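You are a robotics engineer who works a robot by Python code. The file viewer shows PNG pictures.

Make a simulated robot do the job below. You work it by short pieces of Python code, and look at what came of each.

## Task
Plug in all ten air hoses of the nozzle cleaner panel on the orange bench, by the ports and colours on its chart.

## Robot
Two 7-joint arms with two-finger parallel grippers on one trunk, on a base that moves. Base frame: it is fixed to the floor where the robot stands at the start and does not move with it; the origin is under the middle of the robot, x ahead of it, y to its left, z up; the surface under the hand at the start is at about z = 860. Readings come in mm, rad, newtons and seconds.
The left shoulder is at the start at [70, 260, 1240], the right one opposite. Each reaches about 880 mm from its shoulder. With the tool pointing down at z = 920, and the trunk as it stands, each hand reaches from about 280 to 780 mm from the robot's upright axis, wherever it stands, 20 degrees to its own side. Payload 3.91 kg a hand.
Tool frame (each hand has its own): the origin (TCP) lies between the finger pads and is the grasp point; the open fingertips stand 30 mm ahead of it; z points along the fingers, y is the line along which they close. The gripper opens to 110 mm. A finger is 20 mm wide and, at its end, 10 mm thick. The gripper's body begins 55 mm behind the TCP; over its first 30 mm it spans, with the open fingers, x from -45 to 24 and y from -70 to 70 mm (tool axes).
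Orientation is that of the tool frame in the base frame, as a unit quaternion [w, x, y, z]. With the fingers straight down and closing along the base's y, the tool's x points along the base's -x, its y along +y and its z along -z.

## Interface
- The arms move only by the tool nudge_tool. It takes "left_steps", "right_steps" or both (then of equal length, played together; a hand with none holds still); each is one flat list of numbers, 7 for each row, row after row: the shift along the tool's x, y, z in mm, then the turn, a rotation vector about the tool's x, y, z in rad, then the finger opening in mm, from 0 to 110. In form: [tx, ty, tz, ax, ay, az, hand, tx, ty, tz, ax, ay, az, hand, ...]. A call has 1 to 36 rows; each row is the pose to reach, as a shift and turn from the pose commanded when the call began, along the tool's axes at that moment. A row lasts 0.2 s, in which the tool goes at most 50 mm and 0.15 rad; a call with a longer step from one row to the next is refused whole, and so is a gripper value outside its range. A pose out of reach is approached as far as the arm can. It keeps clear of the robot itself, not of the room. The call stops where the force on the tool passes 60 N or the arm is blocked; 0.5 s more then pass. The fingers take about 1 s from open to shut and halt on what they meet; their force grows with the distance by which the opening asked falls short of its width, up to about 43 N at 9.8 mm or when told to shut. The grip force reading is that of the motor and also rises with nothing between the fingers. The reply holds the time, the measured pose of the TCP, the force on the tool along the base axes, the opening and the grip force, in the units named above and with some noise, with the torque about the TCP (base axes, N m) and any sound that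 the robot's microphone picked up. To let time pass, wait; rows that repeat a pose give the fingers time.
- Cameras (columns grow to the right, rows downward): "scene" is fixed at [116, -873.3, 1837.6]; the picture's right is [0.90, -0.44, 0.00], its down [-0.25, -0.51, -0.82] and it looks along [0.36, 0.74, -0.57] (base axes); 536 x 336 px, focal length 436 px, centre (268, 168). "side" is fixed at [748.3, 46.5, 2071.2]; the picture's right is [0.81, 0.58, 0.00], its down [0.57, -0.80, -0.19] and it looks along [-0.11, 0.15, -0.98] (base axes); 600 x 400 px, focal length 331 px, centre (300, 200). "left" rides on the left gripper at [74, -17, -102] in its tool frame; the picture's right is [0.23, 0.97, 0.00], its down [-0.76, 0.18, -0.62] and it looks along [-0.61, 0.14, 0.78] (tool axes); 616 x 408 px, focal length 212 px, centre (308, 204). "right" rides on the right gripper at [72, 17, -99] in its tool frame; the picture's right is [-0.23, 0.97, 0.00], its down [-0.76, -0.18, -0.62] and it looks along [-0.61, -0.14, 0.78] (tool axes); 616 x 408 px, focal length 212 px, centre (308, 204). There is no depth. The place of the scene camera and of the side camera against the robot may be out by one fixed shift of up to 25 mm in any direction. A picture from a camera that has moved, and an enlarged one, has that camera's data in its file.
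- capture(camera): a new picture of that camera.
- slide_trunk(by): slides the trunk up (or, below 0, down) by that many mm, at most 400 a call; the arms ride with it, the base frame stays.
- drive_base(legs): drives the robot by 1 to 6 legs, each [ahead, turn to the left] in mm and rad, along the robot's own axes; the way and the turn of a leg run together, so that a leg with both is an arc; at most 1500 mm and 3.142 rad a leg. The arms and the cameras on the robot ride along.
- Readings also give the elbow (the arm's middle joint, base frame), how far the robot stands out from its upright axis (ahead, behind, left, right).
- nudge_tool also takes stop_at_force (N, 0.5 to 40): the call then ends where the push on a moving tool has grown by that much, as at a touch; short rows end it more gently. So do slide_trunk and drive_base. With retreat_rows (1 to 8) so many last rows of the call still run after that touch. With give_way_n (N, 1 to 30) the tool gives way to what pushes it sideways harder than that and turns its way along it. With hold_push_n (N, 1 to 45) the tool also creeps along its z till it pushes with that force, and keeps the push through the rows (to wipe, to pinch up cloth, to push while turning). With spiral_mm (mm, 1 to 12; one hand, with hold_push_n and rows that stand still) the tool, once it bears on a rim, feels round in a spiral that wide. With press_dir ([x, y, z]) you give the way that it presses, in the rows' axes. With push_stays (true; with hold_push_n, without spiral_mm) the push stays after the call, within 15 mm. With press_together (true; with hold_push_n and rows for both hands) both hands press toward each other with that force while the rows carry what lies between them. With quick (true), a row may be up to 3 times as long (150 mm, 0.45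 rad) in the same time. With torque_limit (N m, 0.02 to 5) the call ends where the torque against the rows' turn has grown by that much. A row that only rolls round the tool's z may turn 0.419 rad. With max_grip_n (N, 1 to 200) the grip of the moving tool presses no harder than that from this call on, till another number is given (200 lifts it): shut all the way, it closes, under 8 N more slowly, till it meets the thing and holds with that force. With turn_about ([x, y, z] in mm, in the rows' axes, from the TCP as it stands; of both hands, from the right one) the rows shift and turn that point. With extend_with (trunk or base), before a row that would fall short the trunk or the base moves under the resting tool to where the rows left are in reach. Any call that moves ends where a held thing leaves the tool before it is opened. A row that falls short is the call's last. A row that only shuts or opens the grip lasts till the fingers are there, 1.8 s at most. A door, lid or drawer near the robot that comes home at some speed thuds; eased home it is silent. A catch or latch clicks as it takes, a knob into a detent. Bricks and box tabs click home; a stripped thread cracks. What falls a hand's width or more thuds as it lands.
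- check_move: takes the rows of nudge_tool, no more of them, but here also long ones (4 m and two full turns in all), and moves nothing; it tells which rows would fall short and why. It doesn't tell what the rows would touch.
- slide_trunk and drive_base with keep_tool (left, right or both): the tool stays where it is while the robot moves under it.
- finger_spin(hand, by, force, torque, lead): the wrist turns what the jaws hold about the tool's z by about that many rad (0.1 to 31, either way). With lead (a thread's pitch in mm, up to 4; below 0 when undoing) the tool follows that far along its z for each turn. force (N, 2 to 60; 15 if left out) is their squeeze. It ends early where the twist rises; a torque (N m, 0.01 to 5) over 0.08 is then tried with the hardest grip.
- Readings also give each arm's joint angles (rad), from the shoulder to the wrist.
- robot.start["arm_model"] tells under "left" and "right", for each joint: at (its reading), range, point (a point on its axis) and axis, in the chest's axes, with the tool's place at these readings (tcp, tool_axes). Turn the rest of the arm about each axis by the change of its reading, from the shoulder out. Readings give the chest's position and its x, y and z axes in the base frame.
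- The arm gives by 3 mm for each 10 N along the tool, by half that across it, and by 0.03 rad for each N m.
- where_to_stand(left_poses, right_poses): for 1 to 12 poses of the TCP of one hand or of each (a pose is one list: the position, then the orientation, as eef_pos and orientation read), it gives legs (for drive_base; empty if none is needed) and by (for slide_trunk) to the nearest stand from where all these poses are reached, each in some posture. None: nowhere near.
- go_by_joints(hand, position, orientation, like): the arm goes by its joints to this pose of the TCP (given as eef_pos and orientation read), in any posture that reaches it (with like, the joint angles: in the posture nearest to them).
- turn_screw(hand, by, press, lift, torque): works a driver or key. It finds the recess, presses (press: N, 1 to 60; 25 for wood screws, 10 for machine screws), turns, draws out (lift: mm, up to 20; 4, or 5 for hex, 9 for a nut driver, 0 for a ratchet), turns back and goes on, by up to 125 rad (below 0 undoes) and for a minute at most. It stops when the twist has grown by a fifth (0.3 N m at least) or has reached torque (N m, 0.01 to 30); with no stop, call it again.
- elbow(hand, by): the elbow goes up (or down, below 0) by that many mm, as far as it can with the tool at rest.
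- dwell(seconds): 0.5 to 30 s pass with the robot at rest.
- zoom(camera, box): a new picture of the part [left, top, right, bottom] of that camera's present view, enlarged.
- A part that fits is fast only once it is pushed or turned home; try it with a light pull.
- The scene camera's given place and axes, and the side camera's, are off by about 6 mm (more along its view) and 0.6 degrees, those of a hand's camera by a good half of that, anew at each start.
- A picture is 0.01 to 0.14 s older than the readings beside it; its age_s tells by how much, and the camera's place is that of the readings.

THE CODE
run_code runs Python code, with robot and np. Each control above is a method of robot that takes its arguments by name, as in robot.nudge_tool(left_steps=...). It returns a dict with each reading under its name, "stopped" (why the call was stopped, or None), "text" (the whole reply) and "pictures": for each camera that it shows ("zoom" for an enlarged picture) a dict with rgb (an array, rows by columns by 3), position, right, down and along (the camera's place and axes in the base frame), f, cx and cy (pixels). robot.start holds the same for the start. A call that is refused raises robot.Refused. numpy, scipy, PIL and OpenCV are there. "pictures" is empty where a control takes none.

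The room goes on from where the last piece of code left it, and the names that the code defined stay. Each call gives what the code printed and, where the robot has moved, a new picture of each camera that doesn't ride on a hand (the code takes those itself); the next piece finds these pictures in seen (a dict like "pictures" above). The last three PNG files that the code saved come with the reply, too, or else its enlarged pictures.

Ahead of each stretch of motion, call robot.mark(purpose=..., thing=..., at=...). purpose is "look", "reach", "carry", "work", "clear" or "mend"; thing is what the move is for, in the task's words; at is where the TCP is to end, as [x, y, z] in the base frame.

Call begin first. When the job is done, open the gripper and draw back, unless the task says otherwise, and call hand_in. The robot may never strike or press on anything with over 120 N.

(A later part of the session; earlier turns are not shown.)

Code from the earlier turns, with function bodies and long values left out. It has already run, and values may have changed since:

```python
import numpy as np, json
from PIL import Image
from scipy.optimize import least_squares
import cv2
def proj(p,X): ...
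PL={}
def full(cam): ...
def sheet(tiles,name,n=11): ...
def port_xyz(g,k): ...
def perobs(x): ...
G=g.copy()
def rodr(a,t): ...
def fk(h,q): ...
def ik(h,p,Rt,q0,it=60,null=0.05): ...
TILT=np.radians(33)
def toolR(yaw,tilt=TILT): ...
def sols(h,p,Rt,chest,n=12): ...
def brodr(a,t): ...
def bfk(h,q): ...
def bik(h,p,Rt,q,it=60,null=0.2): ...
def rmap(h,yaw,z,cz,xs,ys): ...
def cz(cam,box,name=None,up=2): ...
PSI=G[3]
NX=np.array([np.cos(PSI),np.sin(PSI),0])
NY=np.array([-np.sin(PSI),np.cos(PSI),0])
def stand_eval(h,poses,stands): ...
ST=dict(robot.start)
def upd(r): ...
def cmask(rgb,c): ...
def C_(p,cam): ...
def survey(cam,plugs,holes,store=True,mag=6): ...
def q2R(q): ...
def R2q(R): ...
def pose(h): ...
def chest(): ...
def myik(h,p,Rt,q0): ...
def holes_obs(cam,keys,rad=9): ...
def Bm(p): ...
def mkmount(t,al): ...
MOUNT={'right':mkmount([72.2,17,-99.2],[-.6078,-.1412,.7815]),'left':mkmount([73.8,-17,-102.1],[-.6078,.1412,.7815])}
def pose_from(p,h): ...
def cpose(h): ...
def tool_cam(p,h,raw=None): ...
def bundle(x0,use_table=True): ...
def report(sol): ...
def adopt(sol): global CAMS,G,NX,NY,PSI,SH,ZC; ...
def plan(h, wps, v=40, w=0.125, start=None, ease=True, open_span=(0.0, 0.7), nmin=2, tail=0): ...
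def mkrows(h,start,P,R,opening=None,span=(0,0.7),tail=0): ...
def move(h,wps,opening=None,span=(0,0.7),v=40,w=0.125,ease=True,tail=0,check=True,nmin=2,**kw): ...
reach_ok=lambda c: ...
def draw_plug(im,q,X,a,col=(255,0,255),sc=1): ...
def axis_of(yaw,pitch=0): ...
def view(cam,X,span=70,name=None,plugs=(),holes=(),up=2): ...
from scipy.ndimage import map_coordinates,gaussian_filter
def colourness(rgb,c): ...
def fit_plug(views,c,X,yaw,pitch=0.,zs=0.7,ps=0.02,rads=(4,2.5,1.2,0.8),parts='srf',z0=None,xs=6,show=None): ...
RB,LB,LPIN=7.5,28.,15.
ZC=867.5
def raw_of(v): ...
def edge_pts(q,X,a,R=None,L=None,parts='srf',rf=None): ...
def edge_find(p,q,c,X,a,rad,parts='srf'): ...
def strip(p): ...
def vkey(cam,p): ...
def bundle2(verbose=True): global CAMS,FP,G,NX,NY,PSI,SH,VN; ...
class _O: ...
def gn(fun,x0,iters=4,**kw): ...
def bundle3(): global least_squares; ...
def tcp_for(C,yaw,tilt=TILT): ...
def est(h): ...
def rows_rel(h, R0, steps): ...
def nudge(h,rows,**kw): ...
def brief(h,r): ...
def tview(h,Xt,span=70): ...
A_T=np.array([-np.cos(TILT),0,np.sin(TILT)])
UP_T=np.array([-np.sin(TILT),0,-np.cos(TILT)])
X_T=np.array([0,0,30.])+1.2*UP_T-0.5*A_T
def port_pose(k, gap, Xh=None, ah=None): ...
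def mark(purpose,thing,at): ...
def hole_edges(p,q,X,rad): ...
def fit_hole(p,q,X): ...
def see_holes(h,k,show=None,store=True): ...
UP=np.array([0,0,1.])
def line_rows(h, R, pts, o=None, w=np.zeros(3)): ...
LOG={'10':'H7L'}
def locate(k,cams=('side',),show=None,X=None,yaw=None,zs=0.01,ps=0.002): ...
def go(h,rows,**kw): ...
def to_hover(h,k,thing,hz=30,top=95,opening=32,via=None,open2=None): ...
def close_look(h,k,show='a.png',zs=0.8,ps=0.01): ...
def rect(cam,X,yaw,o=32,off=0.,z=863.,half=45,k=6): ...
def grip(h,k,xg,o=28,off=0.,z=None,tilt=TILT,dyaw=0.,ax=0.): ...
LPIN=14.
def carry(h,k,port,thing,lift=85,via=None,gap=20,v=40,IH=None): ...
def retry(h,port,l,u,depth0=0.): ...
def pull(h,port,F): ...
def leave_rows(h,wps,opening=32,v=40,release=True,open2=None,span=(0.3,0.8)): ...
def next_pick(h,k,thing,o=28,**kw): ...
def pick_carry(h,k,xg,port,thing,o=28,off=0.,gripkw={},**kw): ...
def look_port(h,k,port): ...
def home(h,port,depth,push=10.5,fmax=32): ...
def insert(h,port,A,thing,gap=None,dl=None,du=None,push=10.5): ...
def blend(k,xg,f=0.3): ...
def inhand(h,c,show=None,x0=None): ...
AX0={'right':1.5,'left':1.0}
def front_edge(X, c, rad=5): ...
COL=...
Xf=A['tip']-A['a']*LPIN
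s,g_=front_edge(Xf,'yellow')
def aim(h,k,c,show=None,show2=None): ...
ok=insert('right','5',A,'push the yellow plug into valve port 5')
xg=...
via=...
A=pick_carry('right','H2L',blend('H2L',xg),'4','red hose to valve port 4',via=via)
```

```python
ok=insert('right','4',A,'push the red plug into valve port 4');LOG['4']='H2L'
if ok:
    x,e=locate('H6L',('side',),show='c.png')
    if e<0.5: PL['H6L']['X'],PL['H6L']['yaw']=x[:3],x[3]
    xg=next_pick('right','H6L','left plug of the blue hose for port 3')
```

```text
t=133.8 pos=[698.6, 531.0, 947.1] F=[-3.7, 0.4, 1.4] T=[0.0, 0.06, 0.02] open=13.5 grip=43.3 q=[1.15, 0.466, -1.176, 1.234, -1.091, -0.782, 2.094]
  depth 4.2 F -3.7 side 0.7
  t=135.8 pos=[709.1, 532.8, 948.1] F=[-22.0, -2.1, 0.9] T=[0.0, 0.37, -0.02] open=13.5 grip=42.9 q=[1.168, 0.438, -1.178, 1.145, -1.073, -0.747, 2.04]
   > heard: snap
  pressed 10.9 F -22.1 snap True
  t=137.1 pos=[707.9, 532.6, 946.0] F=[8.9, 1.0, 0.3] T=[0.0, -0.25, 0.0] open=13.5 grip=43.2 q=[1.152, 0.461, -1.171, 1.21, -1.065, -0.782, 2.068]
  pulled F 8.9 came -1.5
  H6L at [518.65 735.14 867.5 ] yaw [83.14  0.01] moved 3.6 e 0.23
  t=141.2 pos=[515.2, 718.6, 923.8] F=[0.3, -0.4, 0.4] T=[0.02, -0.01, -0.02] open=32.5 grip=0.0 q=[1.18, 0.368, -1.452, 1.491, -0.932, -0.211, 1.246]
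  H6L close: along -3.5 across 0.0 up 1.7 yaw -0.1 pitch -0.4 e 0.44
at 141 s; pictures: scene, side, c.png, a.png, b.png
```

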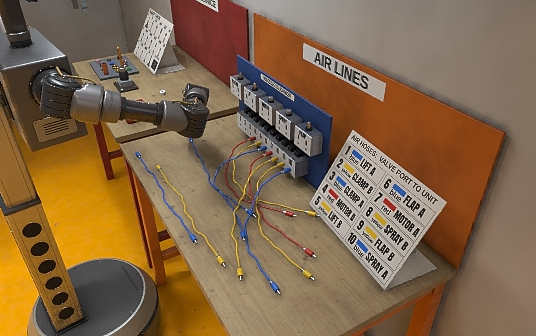

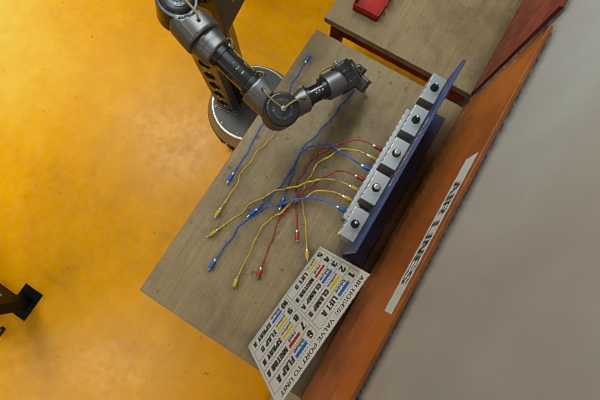

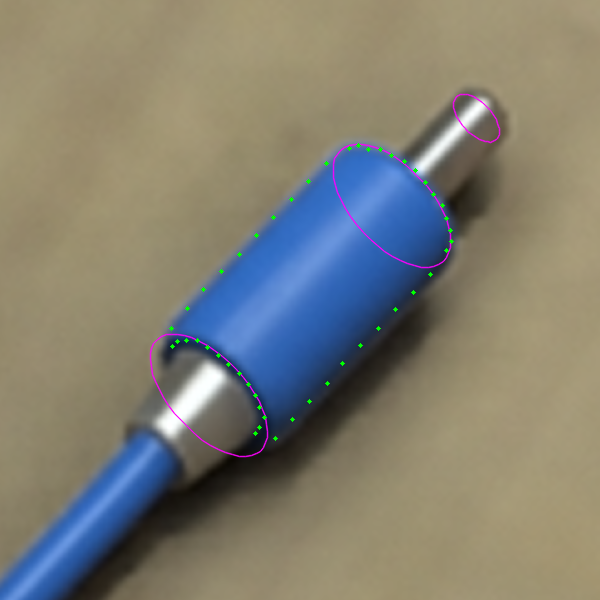

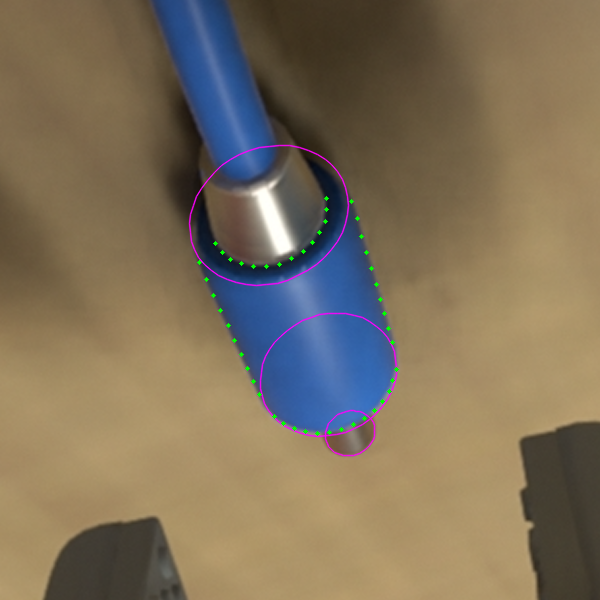

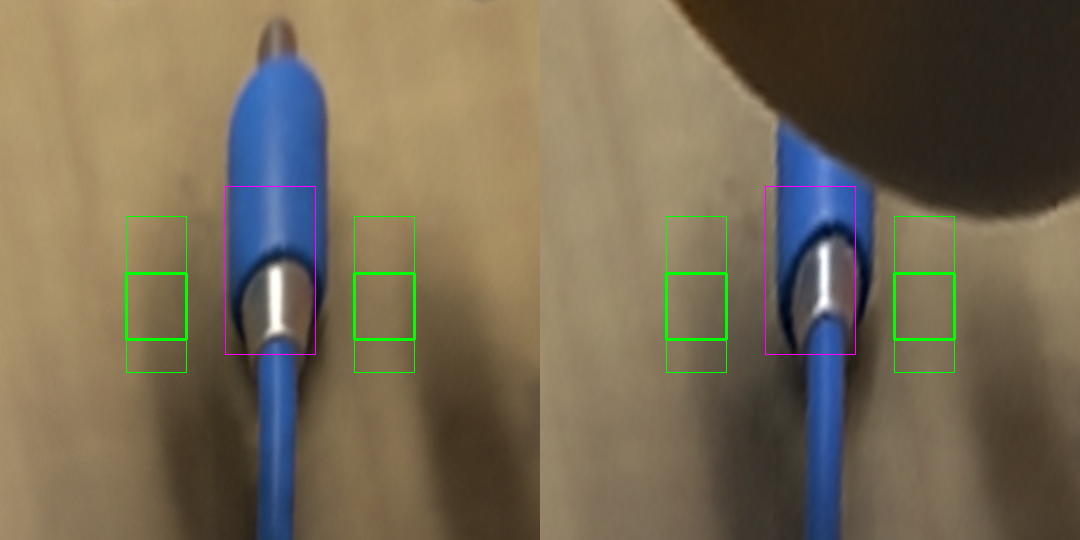

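```python
via=[(np.array([535,682,948.]),toolR(1.12)),(np.array([585,612,962.]),toolR(0.6)),(np.array([638,582,958.]),toolR(0.18))]
A=pick_carry('right','H6L',blend('H6L',xg,0.5),'3','blue hose to valve port 3',via=via)
```

```text
t=143.2 pos=[517.9, 718.7, 891.0] F=[-0.2, -0.4, -1.1] T=[-0.02, 0.0, 0.01] open=28.4 grip=0.0 q=[1.129, 0.353, -1.471, 1.429, -0.874, -0.227, 1.18]
  t=144.0 pos=[518.0, 718.8, 891.0] F=[-0.1, 0.2, -0.4] T=[0.0, 0.02, 0.0] open=13.5 grip=43.0 q=[1.129, 0.351, -1.471, 1.428, -0.874, -0.227, 1.18]
   > left_mean force: [0.01, -0.04, -0.28]
   > right_mean force: [-0.2, -0.01, 0.35]
  in hand: axial 1.5 up 0.6 side -0.1 pitch(down+) -0.9 yaw 0.1 cost 1.0
  t=147.5 pos=[680.5, 572.5, 946.0] F=[-0.5, -0.1, -0.2] T=[-0.01, -0.01, 0.01] open=14.1 grip=42.3 q=[1.222, 0.398, -1.34, 1.253, -1.112, -0.754, 2.286]
  in hand: axial 1.2 up 2.1 side -0.3 pitch(down+) -12.2 yaw 1.7 cost 12.3
  holes [('1', -0.3, 0.6, 3.7, 48), ('2', -0.3, 0.6, 3.71, 47)]
  gap hand 10.7 top 10.2 (5.5) -> ahead 10.2 left 3.0 up -6.8; plug yaw off -1.6 pitch up 11.3; holes 2
at 148 s; pictures: scene, side, a.png, b.png, c.png
```

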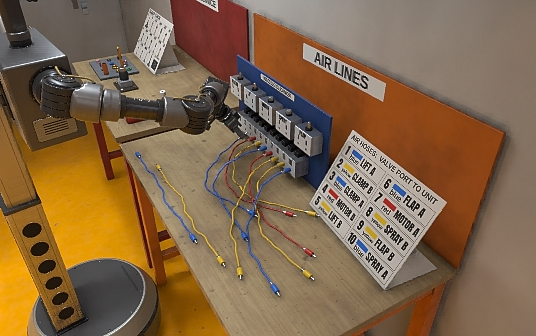

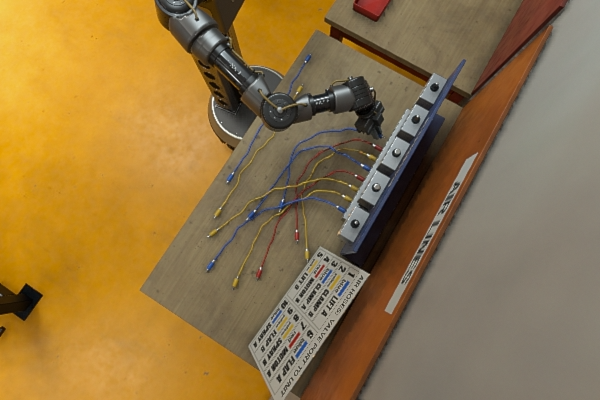

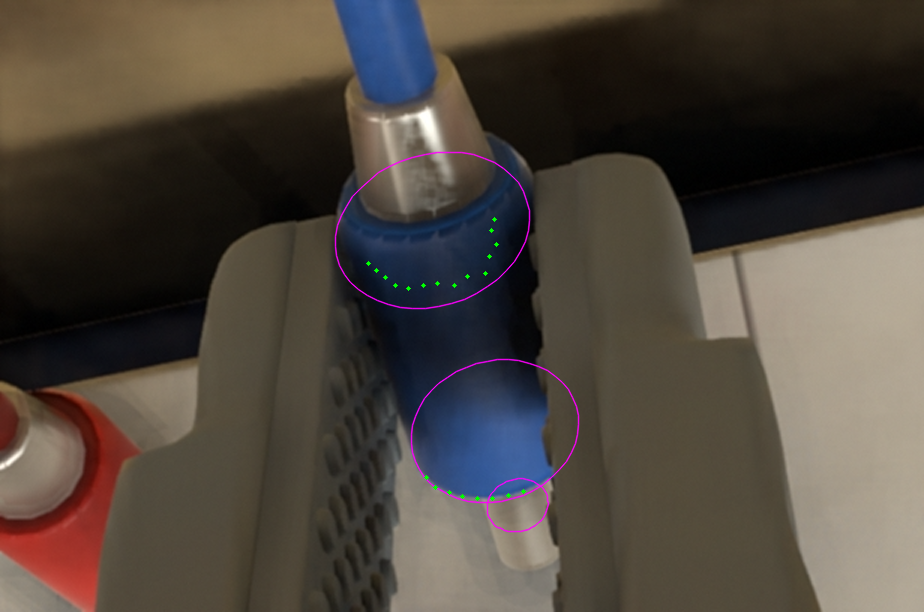

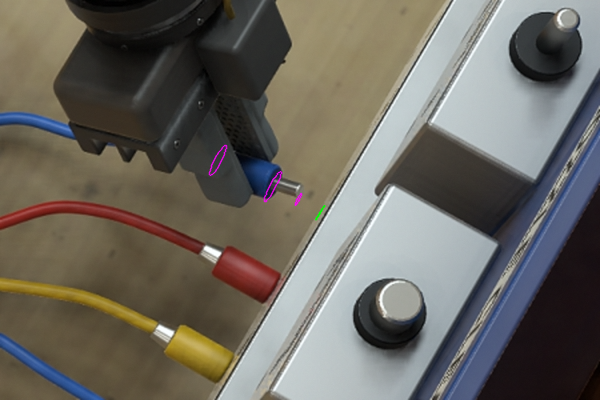

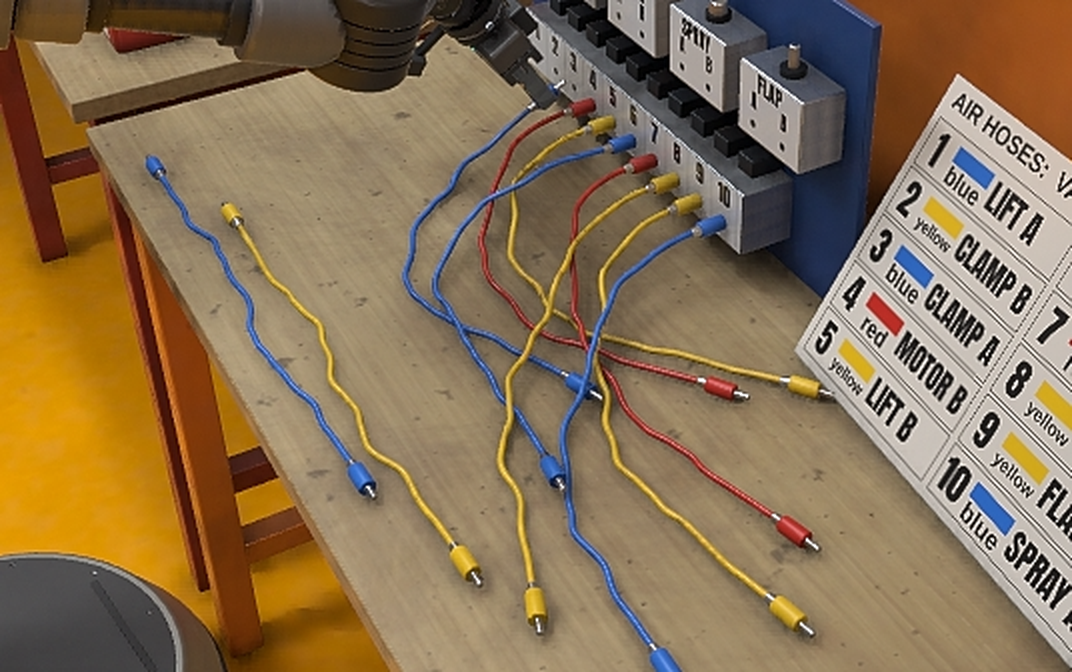

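```python
def inhand_wide(h,c,show=None):
    p,q=tview(h,X_T,60);side=np.sign(q['position'][1]);pr=np.array([AX0[h],-0.5,0,0,0]);best=None
    def geo(y): return X_T+A_T*y[0]+UP_T*y[1]+[0,y[2],0],axis_of(np.pi+y[4],TILT+y[3])
    for pit in np.radians([-36,-28,-20,-12,0,10]):
      for u0 in(-2,1.5):
        y=pr+[0,u0,0,pit,0]
        for rad in(3,2,1,.7):
            X,a=geo(y);m,g_,s=edge_find(p,q,c,X,a,rad,'bf');uv,nn,K=edge_pts(q,X,a,parts='bf');lim=[proj(q,X+a*LB/2+np.array([0,side*s_,0]))[0] for s_ in(3.5,-7)]
            k=np.array([kk=='b' or min(lim)<u[0]<max(lim) for kk,u in zip(K,uv)])
            def res(y):
                uv,nn,K=edge_pts(q,*geo(y),parts='bf');r=(((uv-m)*nn).sum(1)/s/0.15)[k]
                return np.r_[np.sign(r)*np.sqrt(np.log1p(r*r)),(y-pr)/[2.5,4,0.3,1,0.02]]
            o=least_squares(res,y,x_scale=[1,1,1,.05,.05]);y=o.x
        if best is None or o.cost<best[0]: best=(o.cost,y,m[k])
    cost,y,m=best;X,a=geo(y)
    if show:
        im=cv2.resize(p['rgb'],None,fx=1.5,fy=1.5,interpolation=cv2.INTER_CUBIC);draw_plug(im,q,X,a,sc=1.5)
        for u in m: cv2.circle(im,tuple(np.round(u*1.5).astype(int)),2,(0,255,0),-1)
        Image.fromarray(im).save(show)
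    print(f'  in hand: axial {y[0]:.1f} up {y[1]:.1f} side {y[2]:.1f} pitch(down+) {np.degrees(y[3]):.1f} yaw {np.degrees(y[4]):.1f} cost {cost:.1f}')
    return X,a,y
Xh,ah,yh=inhand_wide('right','blue','a.png');t,R=est('right')
view('scene',t+R@Xh,50,'b.png',[(t+R@Xh,R@ah)],[port_xyz(G,'3')]);cz('side',[280,90,420,200],'c.png');
```

```text
in hand: axial 1.7 up 0.4 side -0.0 pitch(down+) -26.7 yaw 0.3 cost 0.6
at 148 s; pictures: a.png, b.png, c.png
```

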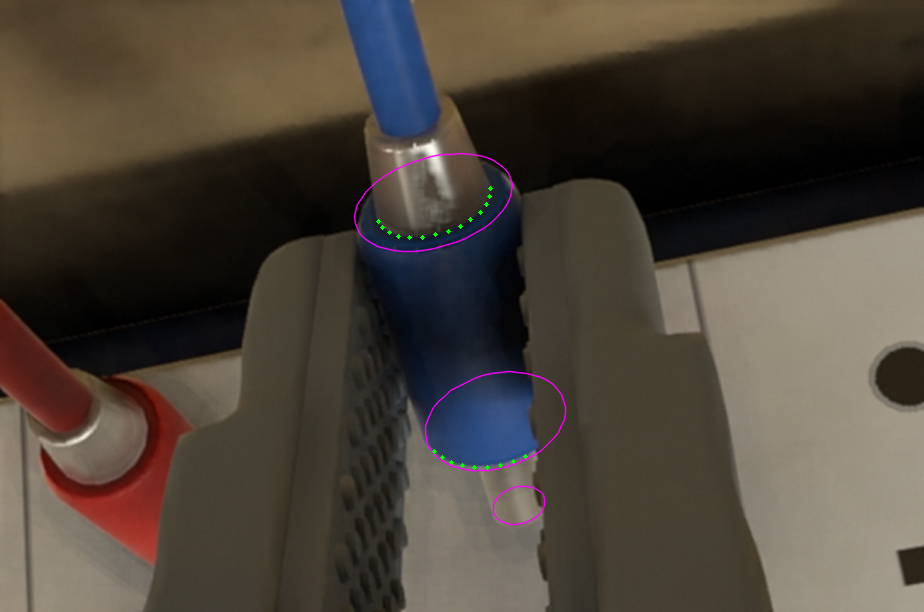

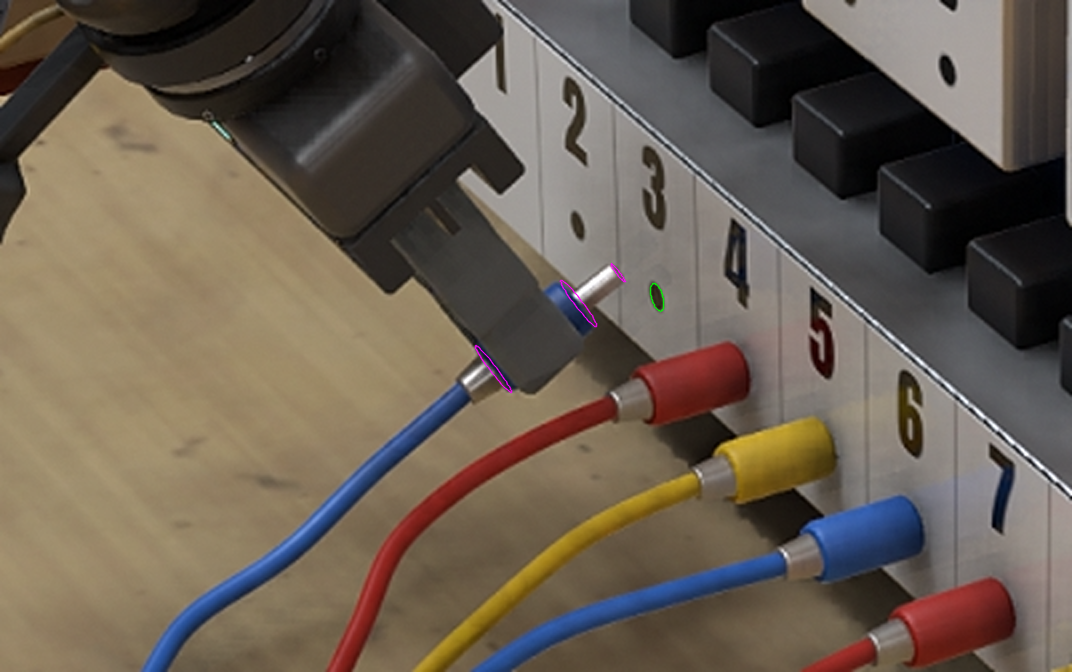

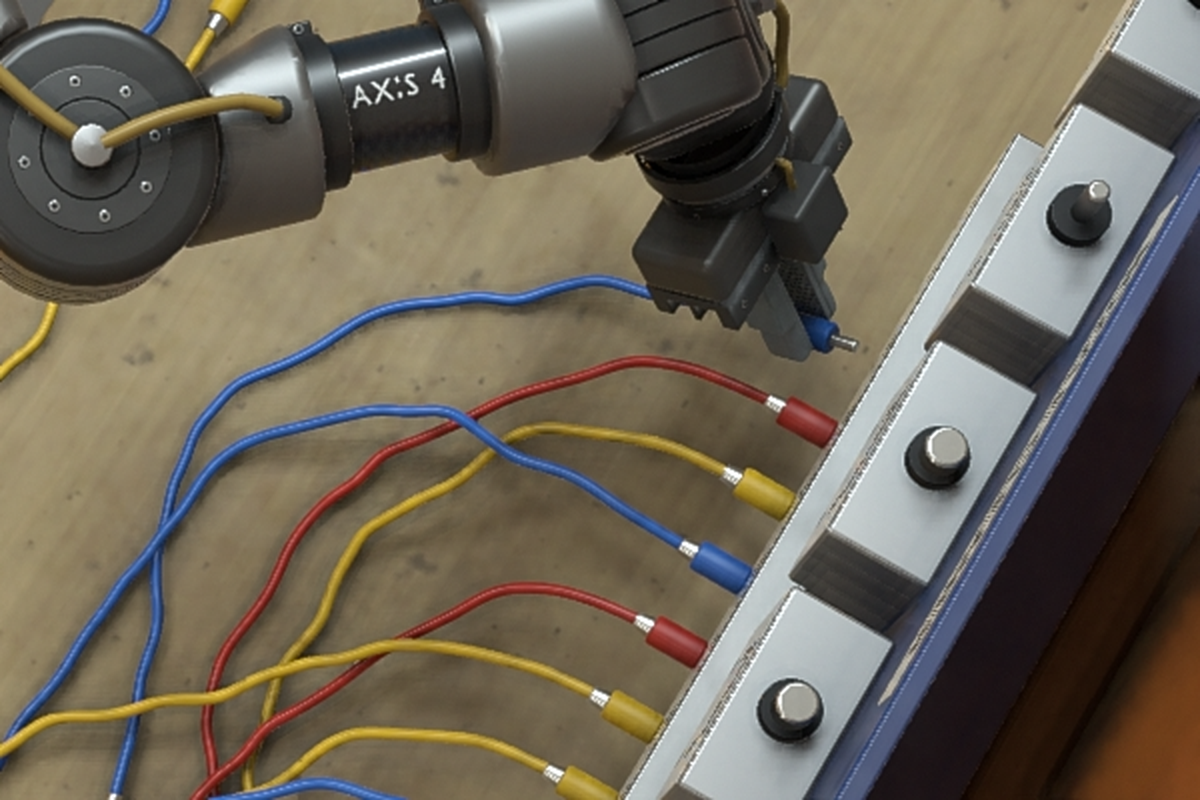

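```python
Xd=np.array([655.,592.,876.5]);pd,Rd=tcp_for(Xd,PSI+0.08)
mark('mend','blue plug turned in the fingers: lay it flat and grip anew',tcp_for([655,592,ZC],PSI+0.08)[0])
t,R=est('right')
st,P,RR=plan('right',[(t-NX*28-UP*8+NY*8,R),(pd,Rd)],v=16,start=(t,R));rows=mkrows('right',st,P,RR);rows+=rows[-7:-1]+[24.]
go('right',rows)
PL['H6L'].update(X=np.array([655.,592,ZC]),yaw=PSI+0.08)
xg,e=close_look('right','H6L');x,e=locate('H6L',('side',),show='b.png')
```

```text
t=149.8 pos=[639.1, 590.2, 899.4] F=[-0.6, 0.4, -0.2] T=[-0.02, 0.02, 0.0] open=24.3 grip=0.1 q=[1.143, 0.412, -1.41, 1.368, -1.005, -0.812, 2.267]
  H6L close: along -3.8 across -0.2 up -0.4 yaw 3.3 pitch -0.3 e 1.09
  H6L at [652.97 596.49 867.5 ] yaw [28.04  0.  ] moved 4.9 e 0.45
at 150 s; pictures: scene, side, a.png, b.png
```

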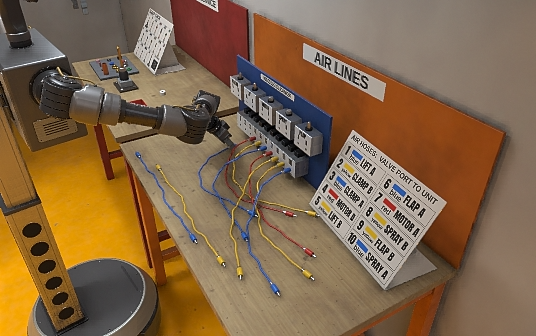

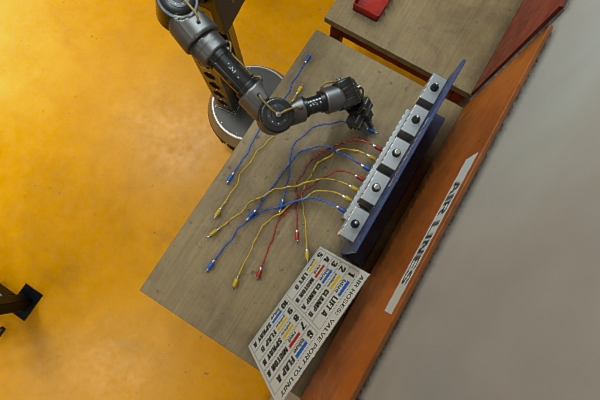

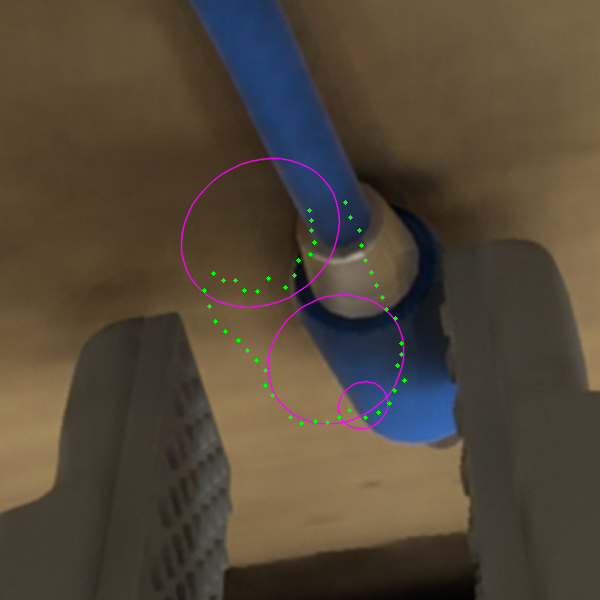

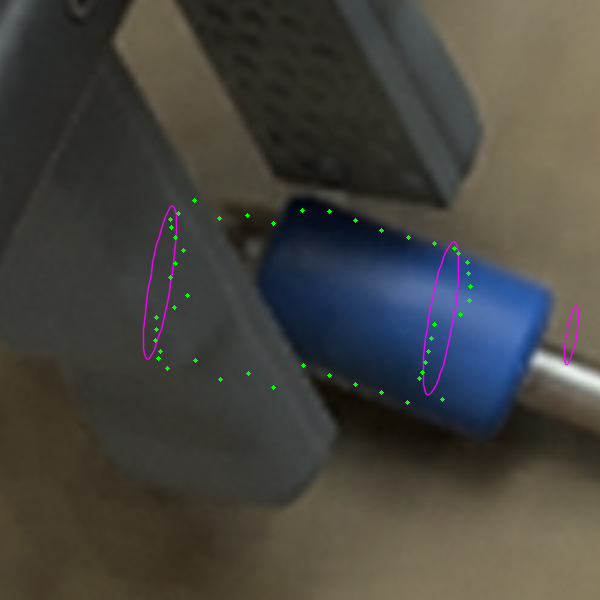

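```python
fs=C_(full('side'),'side');X0=x[:3]+10.3*np.array([fs['right'][0],fs['right'][1],0])+1.6*np.array([fs['down'][0],fs['down'][1],0])
x,e=locate('H6L',('side',),show='b.png',X=X0,yaw=np.radians(14));PL['H6L'].update(X=x[:3],yaw=x[3])
xg,e=close_look('right','H6L');t,R=est('right');print(t+R@[0,0,30])
```

```text
H6L at [661.08 600.68 867.5 ] yaw [11.94 -0.  ] moved 10.6 e 0.15
  H6L close: along -0.7 across -0.3 up -0.6 yaw -0.7 pitch -0.4 e 0.57
[654.51 592.95 873.81]
at 150 s; pictures: b.png, a.png
```

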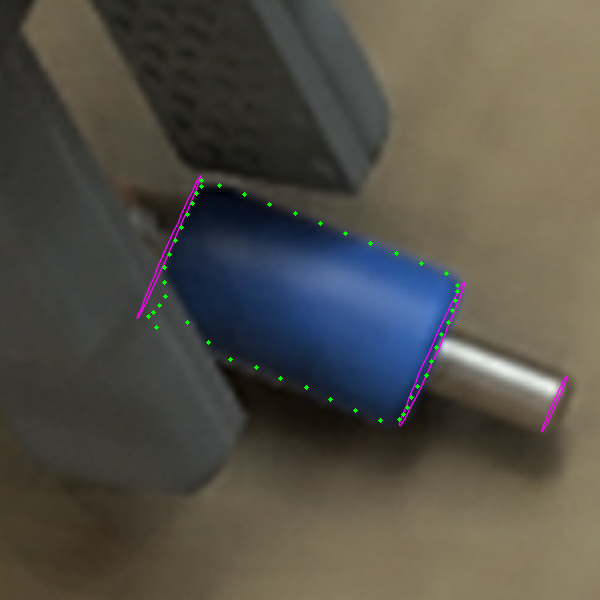

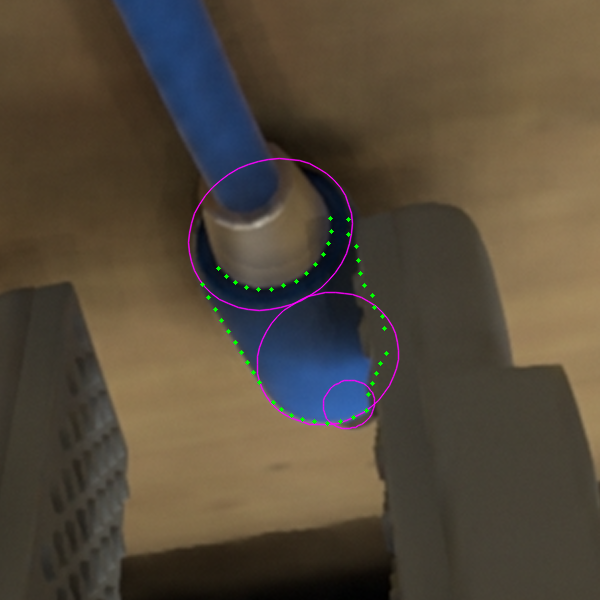

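```python
_inh=inhand
def inhand(h,c,show=None,x0=None):
    import io,contextlib
    b=io.StringIO()
    with contextlib.redirect_stdout(b): r=_inh(h,c,show,x0)
    s=b.getvalue()
    if float(s.split('cost')[1])>4: print(s.rstrip(),'-> wide');return inhand_wide(h,c,show)
    print(s,end='');return r
IH=grip('right','H6L',blend('H6L',xg,0.5),o=28)
if IH is not None and 12.5<ST['right_opening']<14.5:
    t,R=est('right');pf,Rf=port_pose('3',8,IH[0],IH[1])
    mark('carry','blue hose to valve port 3',port_pose('3',-LPIN)[0])
    st,P,RR=plan('right',[(t+UP*25+NX*2,R),(pf-NX*10,Rf),(pf,Rf)],v=22,start=(t,R));go('right',mkrows('right',st,P,RR))
    A=look_port('right','H6L','3')
```

```text
t=151.0 pos=[647.5, 597.1, 893.3] F=[-0.3, 0.2, 0.2] T=[0.01, 0.0, 0.01] open=28.4 grip=0.0 q=[1.143, 0.403, -1.435, 1.326, -0.927, -0.771, 2.169]
  t=151.7 pos=[646.9, 597.6, 891.3] F=[-0.3, -0.1, 1.1] T=[-0.02, -0.01, -0.01] open=13.7 grip=43.2 q=[1.141, 0.405, -1.435, 1.328, -0.927, -0.771, 2.169]
   > left_mean force: [-0.11, -0.08, 0.08]
   > right_mean force: [-0.19, 0.04, -0.12]
  in hand: axial 0.9 up -1.5 side -0.2 pitch(down+) -0.6 yaw 0.3 cost 0.9
  t=153.4 pos=[681.2, 575.3, 947.7] F=[0.4, 0.1, 0.0] T=[0.02, 0.01, -0.01] open=13.7 grip=42.7 q=[1.232, 0.393, -1.351, 1.251, -1.11, -0.754, 2.288]
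  in hand: axial 0.9 up -1.6 side -0.2 pitch(down+) -0.6 yaw 0.2 cost 0.8
  holes [('1', -0.3, 0.5, 3.7, 48), ('2', -0.3, 0.6, 3.69, 48)]
  gap hand 8.0 top 9.3 (14.1) -> ahead 9.1 left 0.1 up -1.4; plug yaw off 0.1 pitch up 0.3; holes 2
at 153 s; pictures: scene, side, a.png, b.png, c.png
```

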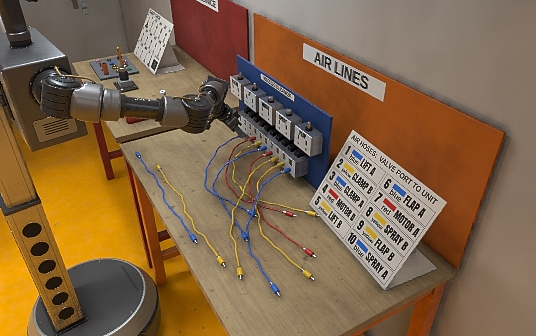

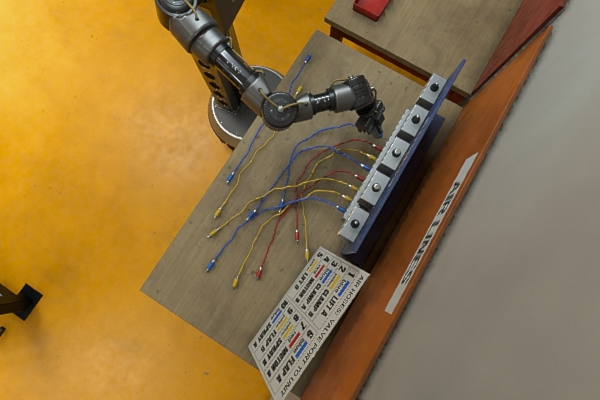

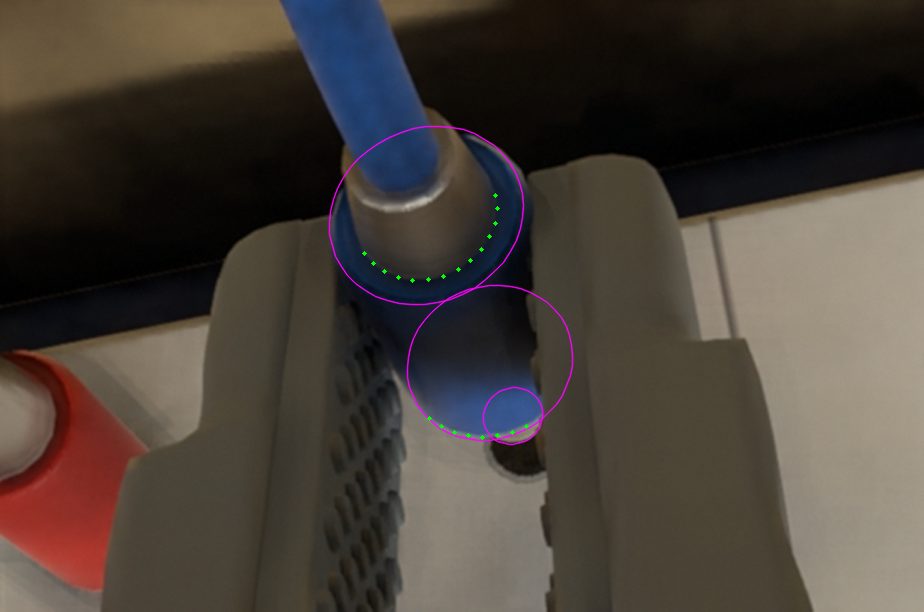

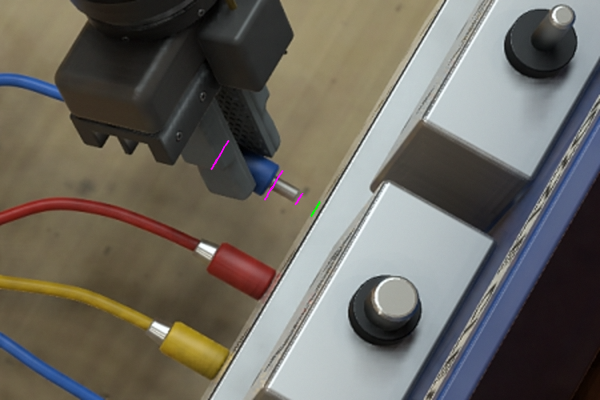

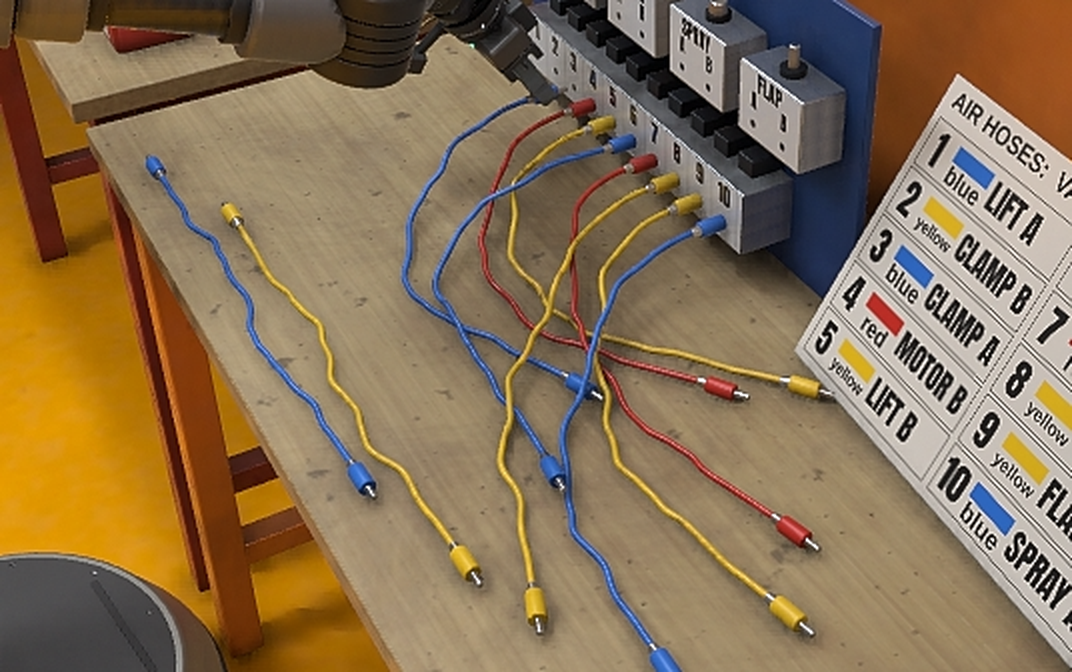

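```python
ok=insert('right','3',A,'push the blue plug into valve port 3');LOG['3']='H6L'
if ok:
    x,e=locate('H9L',('scene',),show='c.png')
    if e<0.5: PL['H9L']['X'],PL['H9L']['yaw']=x[:3],x[3]
    xg=next_pick('right','H9L','left plug of the yellow hose for port 2',top=75)
```

```text
t=155.2 pos=[695.6, 575.7, 948.2] F=[-4.0, -1.4, 1.8] T=[-0.05, 0.04, -0.09] open=13.7 grip=42.8 q=[1.241, 0.37, -1.356, 1.173, -1.072, -0.726, 2.229]
  depth 5.0 F -4.1 side -1.1
  t=156.9 pos=[704.4, 577.0, 948.5] F=[-23.6, -3.3, 2.2] T=[-0.04, 0.31, -0.09] open=13.7 grip=43.2 q=[1.251, 0.342, -1.356, 1.08, -1.047, -0.686, 2.168]
   > heard: snap
  pressed 9.4 F -23.8 snap True
  t=158.4 pos=[703.5, 576.6, 946.8] F=[10.3, 1.4, -0.8] T=[0.04, -0.23, 0.11] open=13.7 grip=43.3 q=[1.237, 0.37, -1.349, 1.159, -1.045, -0.731, 2.204]
  pulled F 10.4 came -1.8
  H9L at [339.08 576.05 867.5 ] yaw [96.12  0.01] moved 2.2 e 0.33
  t=163.1 pos=[341.9, 559.6, 925.9] F=[-0.2, -0.5, 0.9] T=[0.02, 0.0, -0.02] open=32.5 grip=0.2 q=[1.028, 0.843, -1.475, 2.244, -0.935, -0.337, 1.232]
  H9L close: along -0.0 across 0.7 up 1.5 yaw -1.8 pitch -0.5 e 0.41
at 163 s; pictures: scene, side, c.png, a.png, b.png
```

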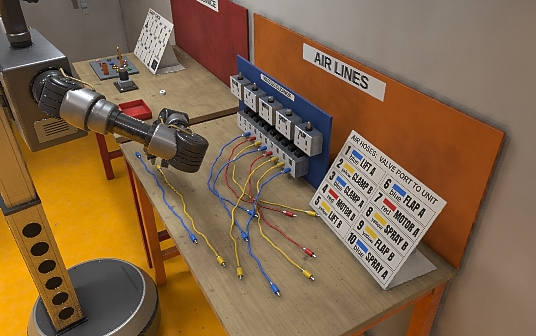

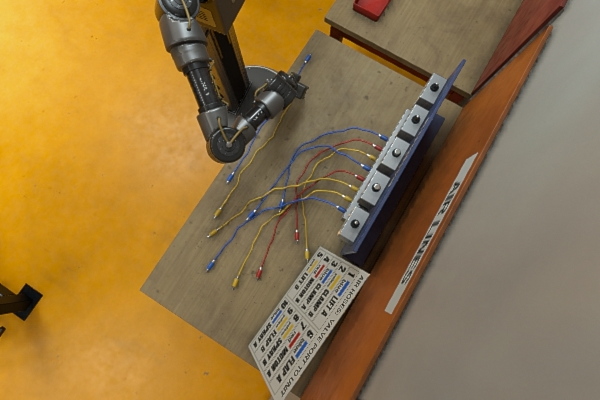

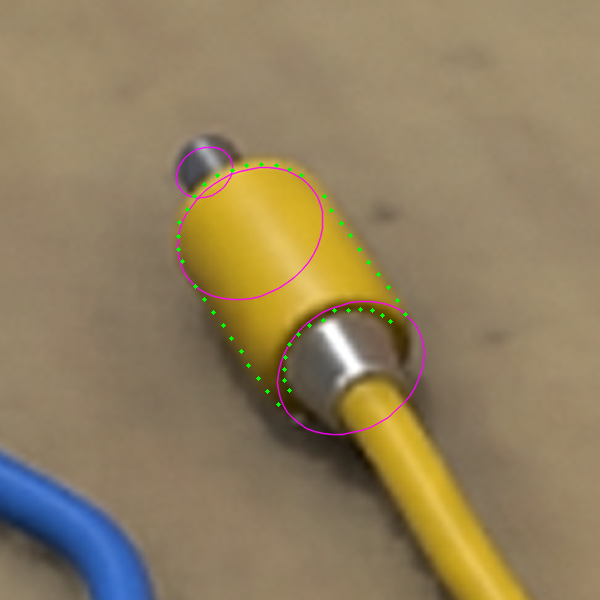

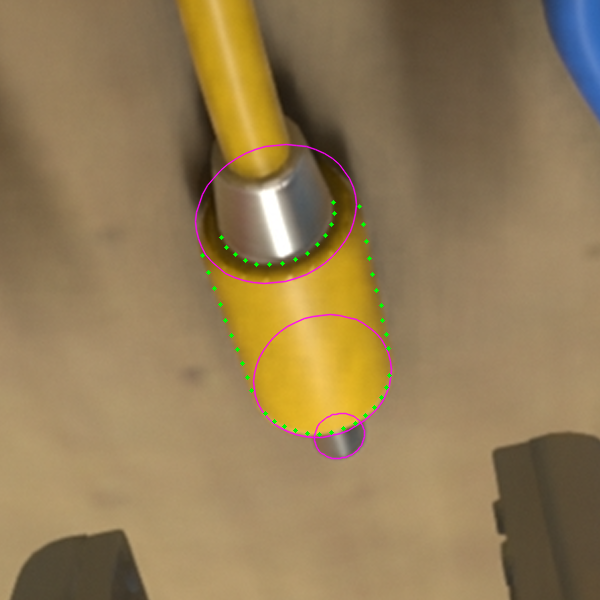

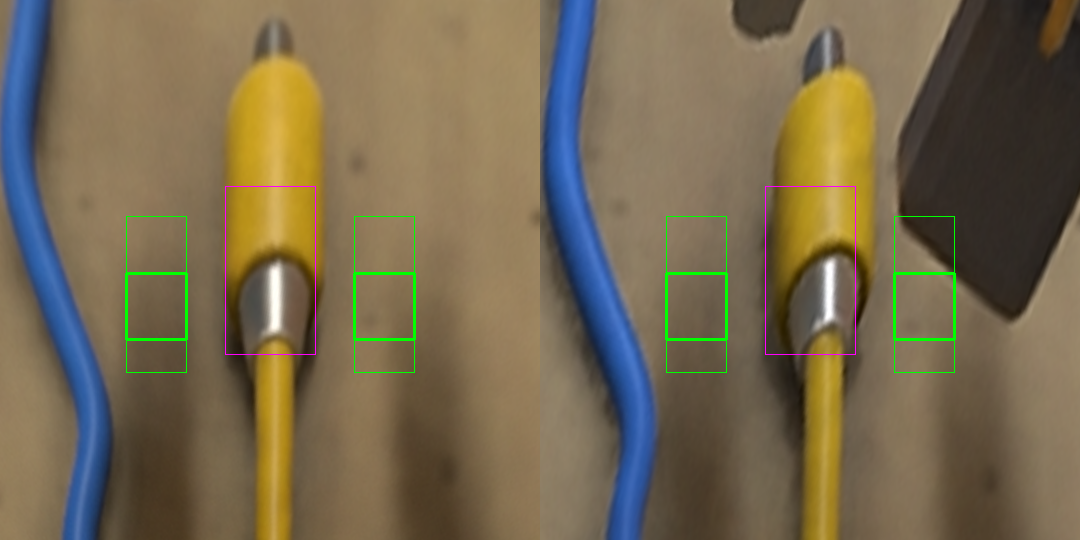

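```python
CMP=0.46
via=[(np.array([400,590,962.]),toolR(1.3)),(np.array([530,615,978.]),toolR(0.62)),(np.array([625,620,962.]),toolR(0.17))]
xb=xg.copy();xb[:3]+=axis_of(xg[3])*1.2
A=pick_carry('right','H9L',xb,'2','yellow hose to valve port 2',via=via,v=34)
```

```text
t=165.2 pos=[339.2, 562.4, 890.8] F=[0.0, 0.9, 0.0] T=[0.0, 0.04, -0.01] open=28.6 grip=0.1 q=[0.932, 0.827, -1.485, 2.183, -0.859, -0.408, 1.145]
  t=165.9 pos=[340.0, 562.8, 891.3] F=[0.4, 0.1, -0.2] T=[0.01, 0.03, -0.04] open=13.5 grip=43.1 q=[0.927, 0.833, -1.482, 2.185, -0.848, -0.41, 1.133]
   > left_mean force: [-0.05, 0.05, 0.08]
   > right_mean force: [0.25, 0.25, 0.2]
  in hand: axial 1.0 up -0.8 side -0.1 pitch(down+) -0.2 yaw 0.2 cost 0.6
  t=169.8 pos=[677.4, 617.8, 945.1] F=[0.3, 0.3, -0.2] T=[0.03, 0.01, 0.0] open=13.5 grip=42.9 q=[1.292, 0.29, -1.47, 1.176, -1.093, -0.71, 2.381]
  in hand: axial 1.2 up -1.1 side -0.1 pitch(down+) -0.2 yaw -0.2 cost 0.9
  holes [('1', 0.8, -0.2, 3.71, 48)]
  gap hand 8.4 top 9.6 (9.3) -> ahead 9.4 left 1.7 up 1.5; plug yaw off 0.1 pitch up -0.3; holes 1
at 170 s; pictures: scene, side, a.png, b.png, c.png
```

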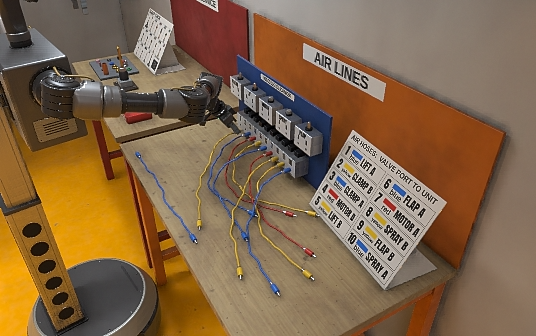

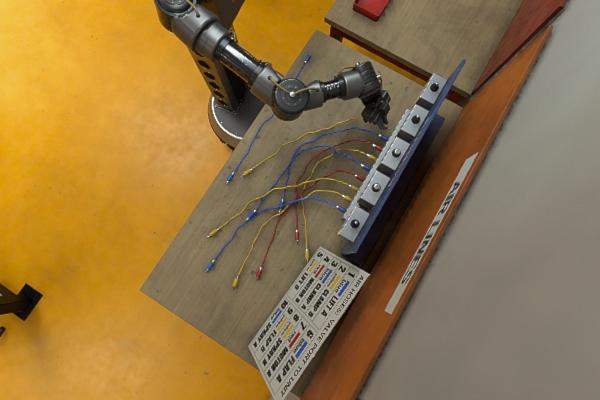

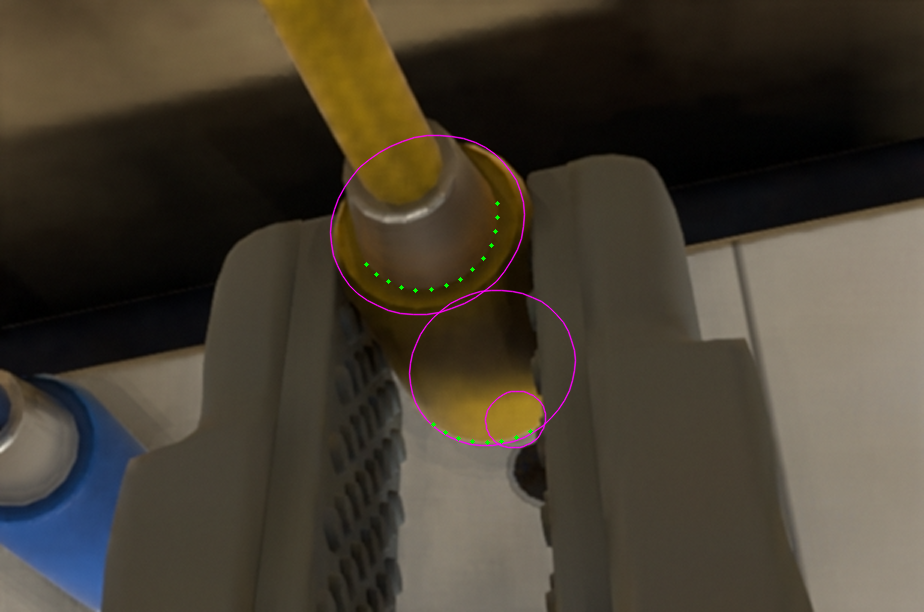

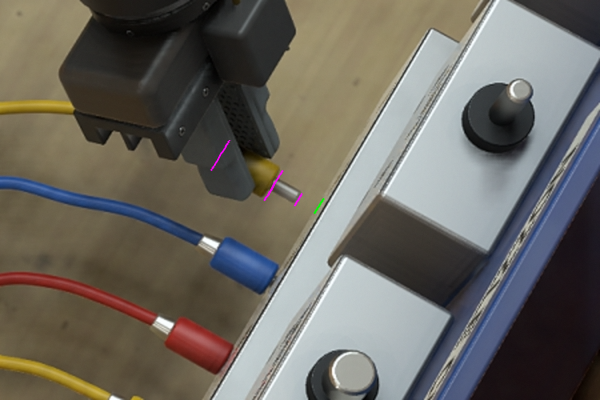

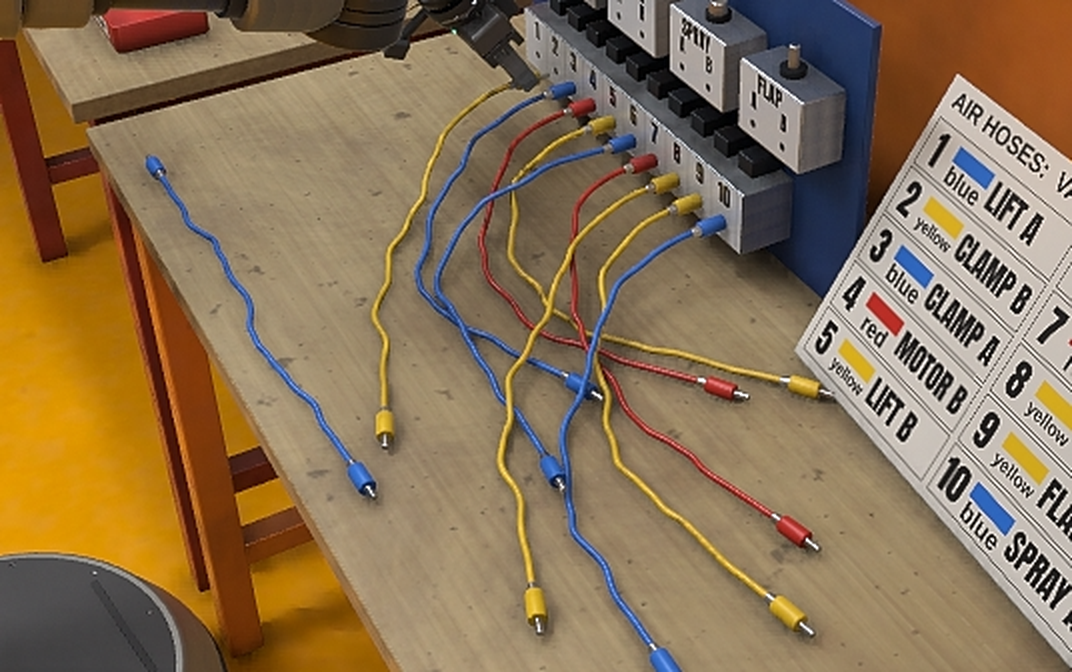

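```python
def seated(keys,show=None):
    tiles=[]
    for k in keys:
        X=port_xyz(G,k)-NX*LB/2;v=view('side',X,60);x,e=fit_plug([v],COL[k],X,PSI,zs=0.01,ps=0.002,rads=(3,2,1.5),parts='sr');print(f'  {k}: out {-(x[:3]-X)@NX:.1f} side {(x[:3]-X)@NY:.1f} e {e:.2f}')
        t=cv2.resize(cv2.getRectSubPix(v[0]['rgb'],(130,130),tuple(map(float,proj(v[1],X)))),(260,260),interpolation=cv2.INTER_CUBIC);cv2.putText(t,k,(2,14),0,0.5,(255,0,0),1);tiles.append(t)
    if show: sheet(tiles,show,5)
seated(['3','4','5'],'c.png')
ok=insert('right','2',A,'push the yellow plug into valve port 2');LOG['2']='H9L'
if ok:
    x,e=locate('H10L',('side',))
    if e<0.5: PL['H10L']['X'],PL['H10L']['yaw']=x[:3],x[3]
    xg=next_pick('right','H10L','left plug of the blue hose for port 1',top=70)
```

```text
3: out 1.4 side 0.6 e 0.12
  4: out 0.5 side 0.2 e 0.11
  5: out 0.3 side 0.0 e 0.14
  t=171.7 pos=[691.1, 619.6, 946.8] F=[-5.2, -2.0, -0.3] T=[-0.07, 0.08, -0.02] open=13.5 grip=43.3 q=[1.302, 0.262, -1.47, 1.087, -1.061, -0.672, 2.316]
  depth 5.4 F -5.3 side -1.6
  t=173.4 pos=[701.0, 620.1, 947.7] F=[-21.6, -2.8, 1.0] T=[-0.05, 0.32, -0.04] open=13.5 grip=43.1 q=[1.309, 0.234, -1.471, 0.998, -1.035, -0.63, 2.255]
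   > heard: snap
  pressed 8.8 F -21.7 snap True
  t=174.5 pos=[701.1, 620.8, 946.9] F=[1.7, 1.1, -0.5] T=[0.01, -0.03, 0.04] open=13.5 grip=42.9 q=[1.302, 0.255, -1.466, 1.058, -1.038, -0.667, 2.285]
  pulled F 1.8 came 0.3
CHECK HOLD
at 174 s; pictures: scene, side, c.png
```

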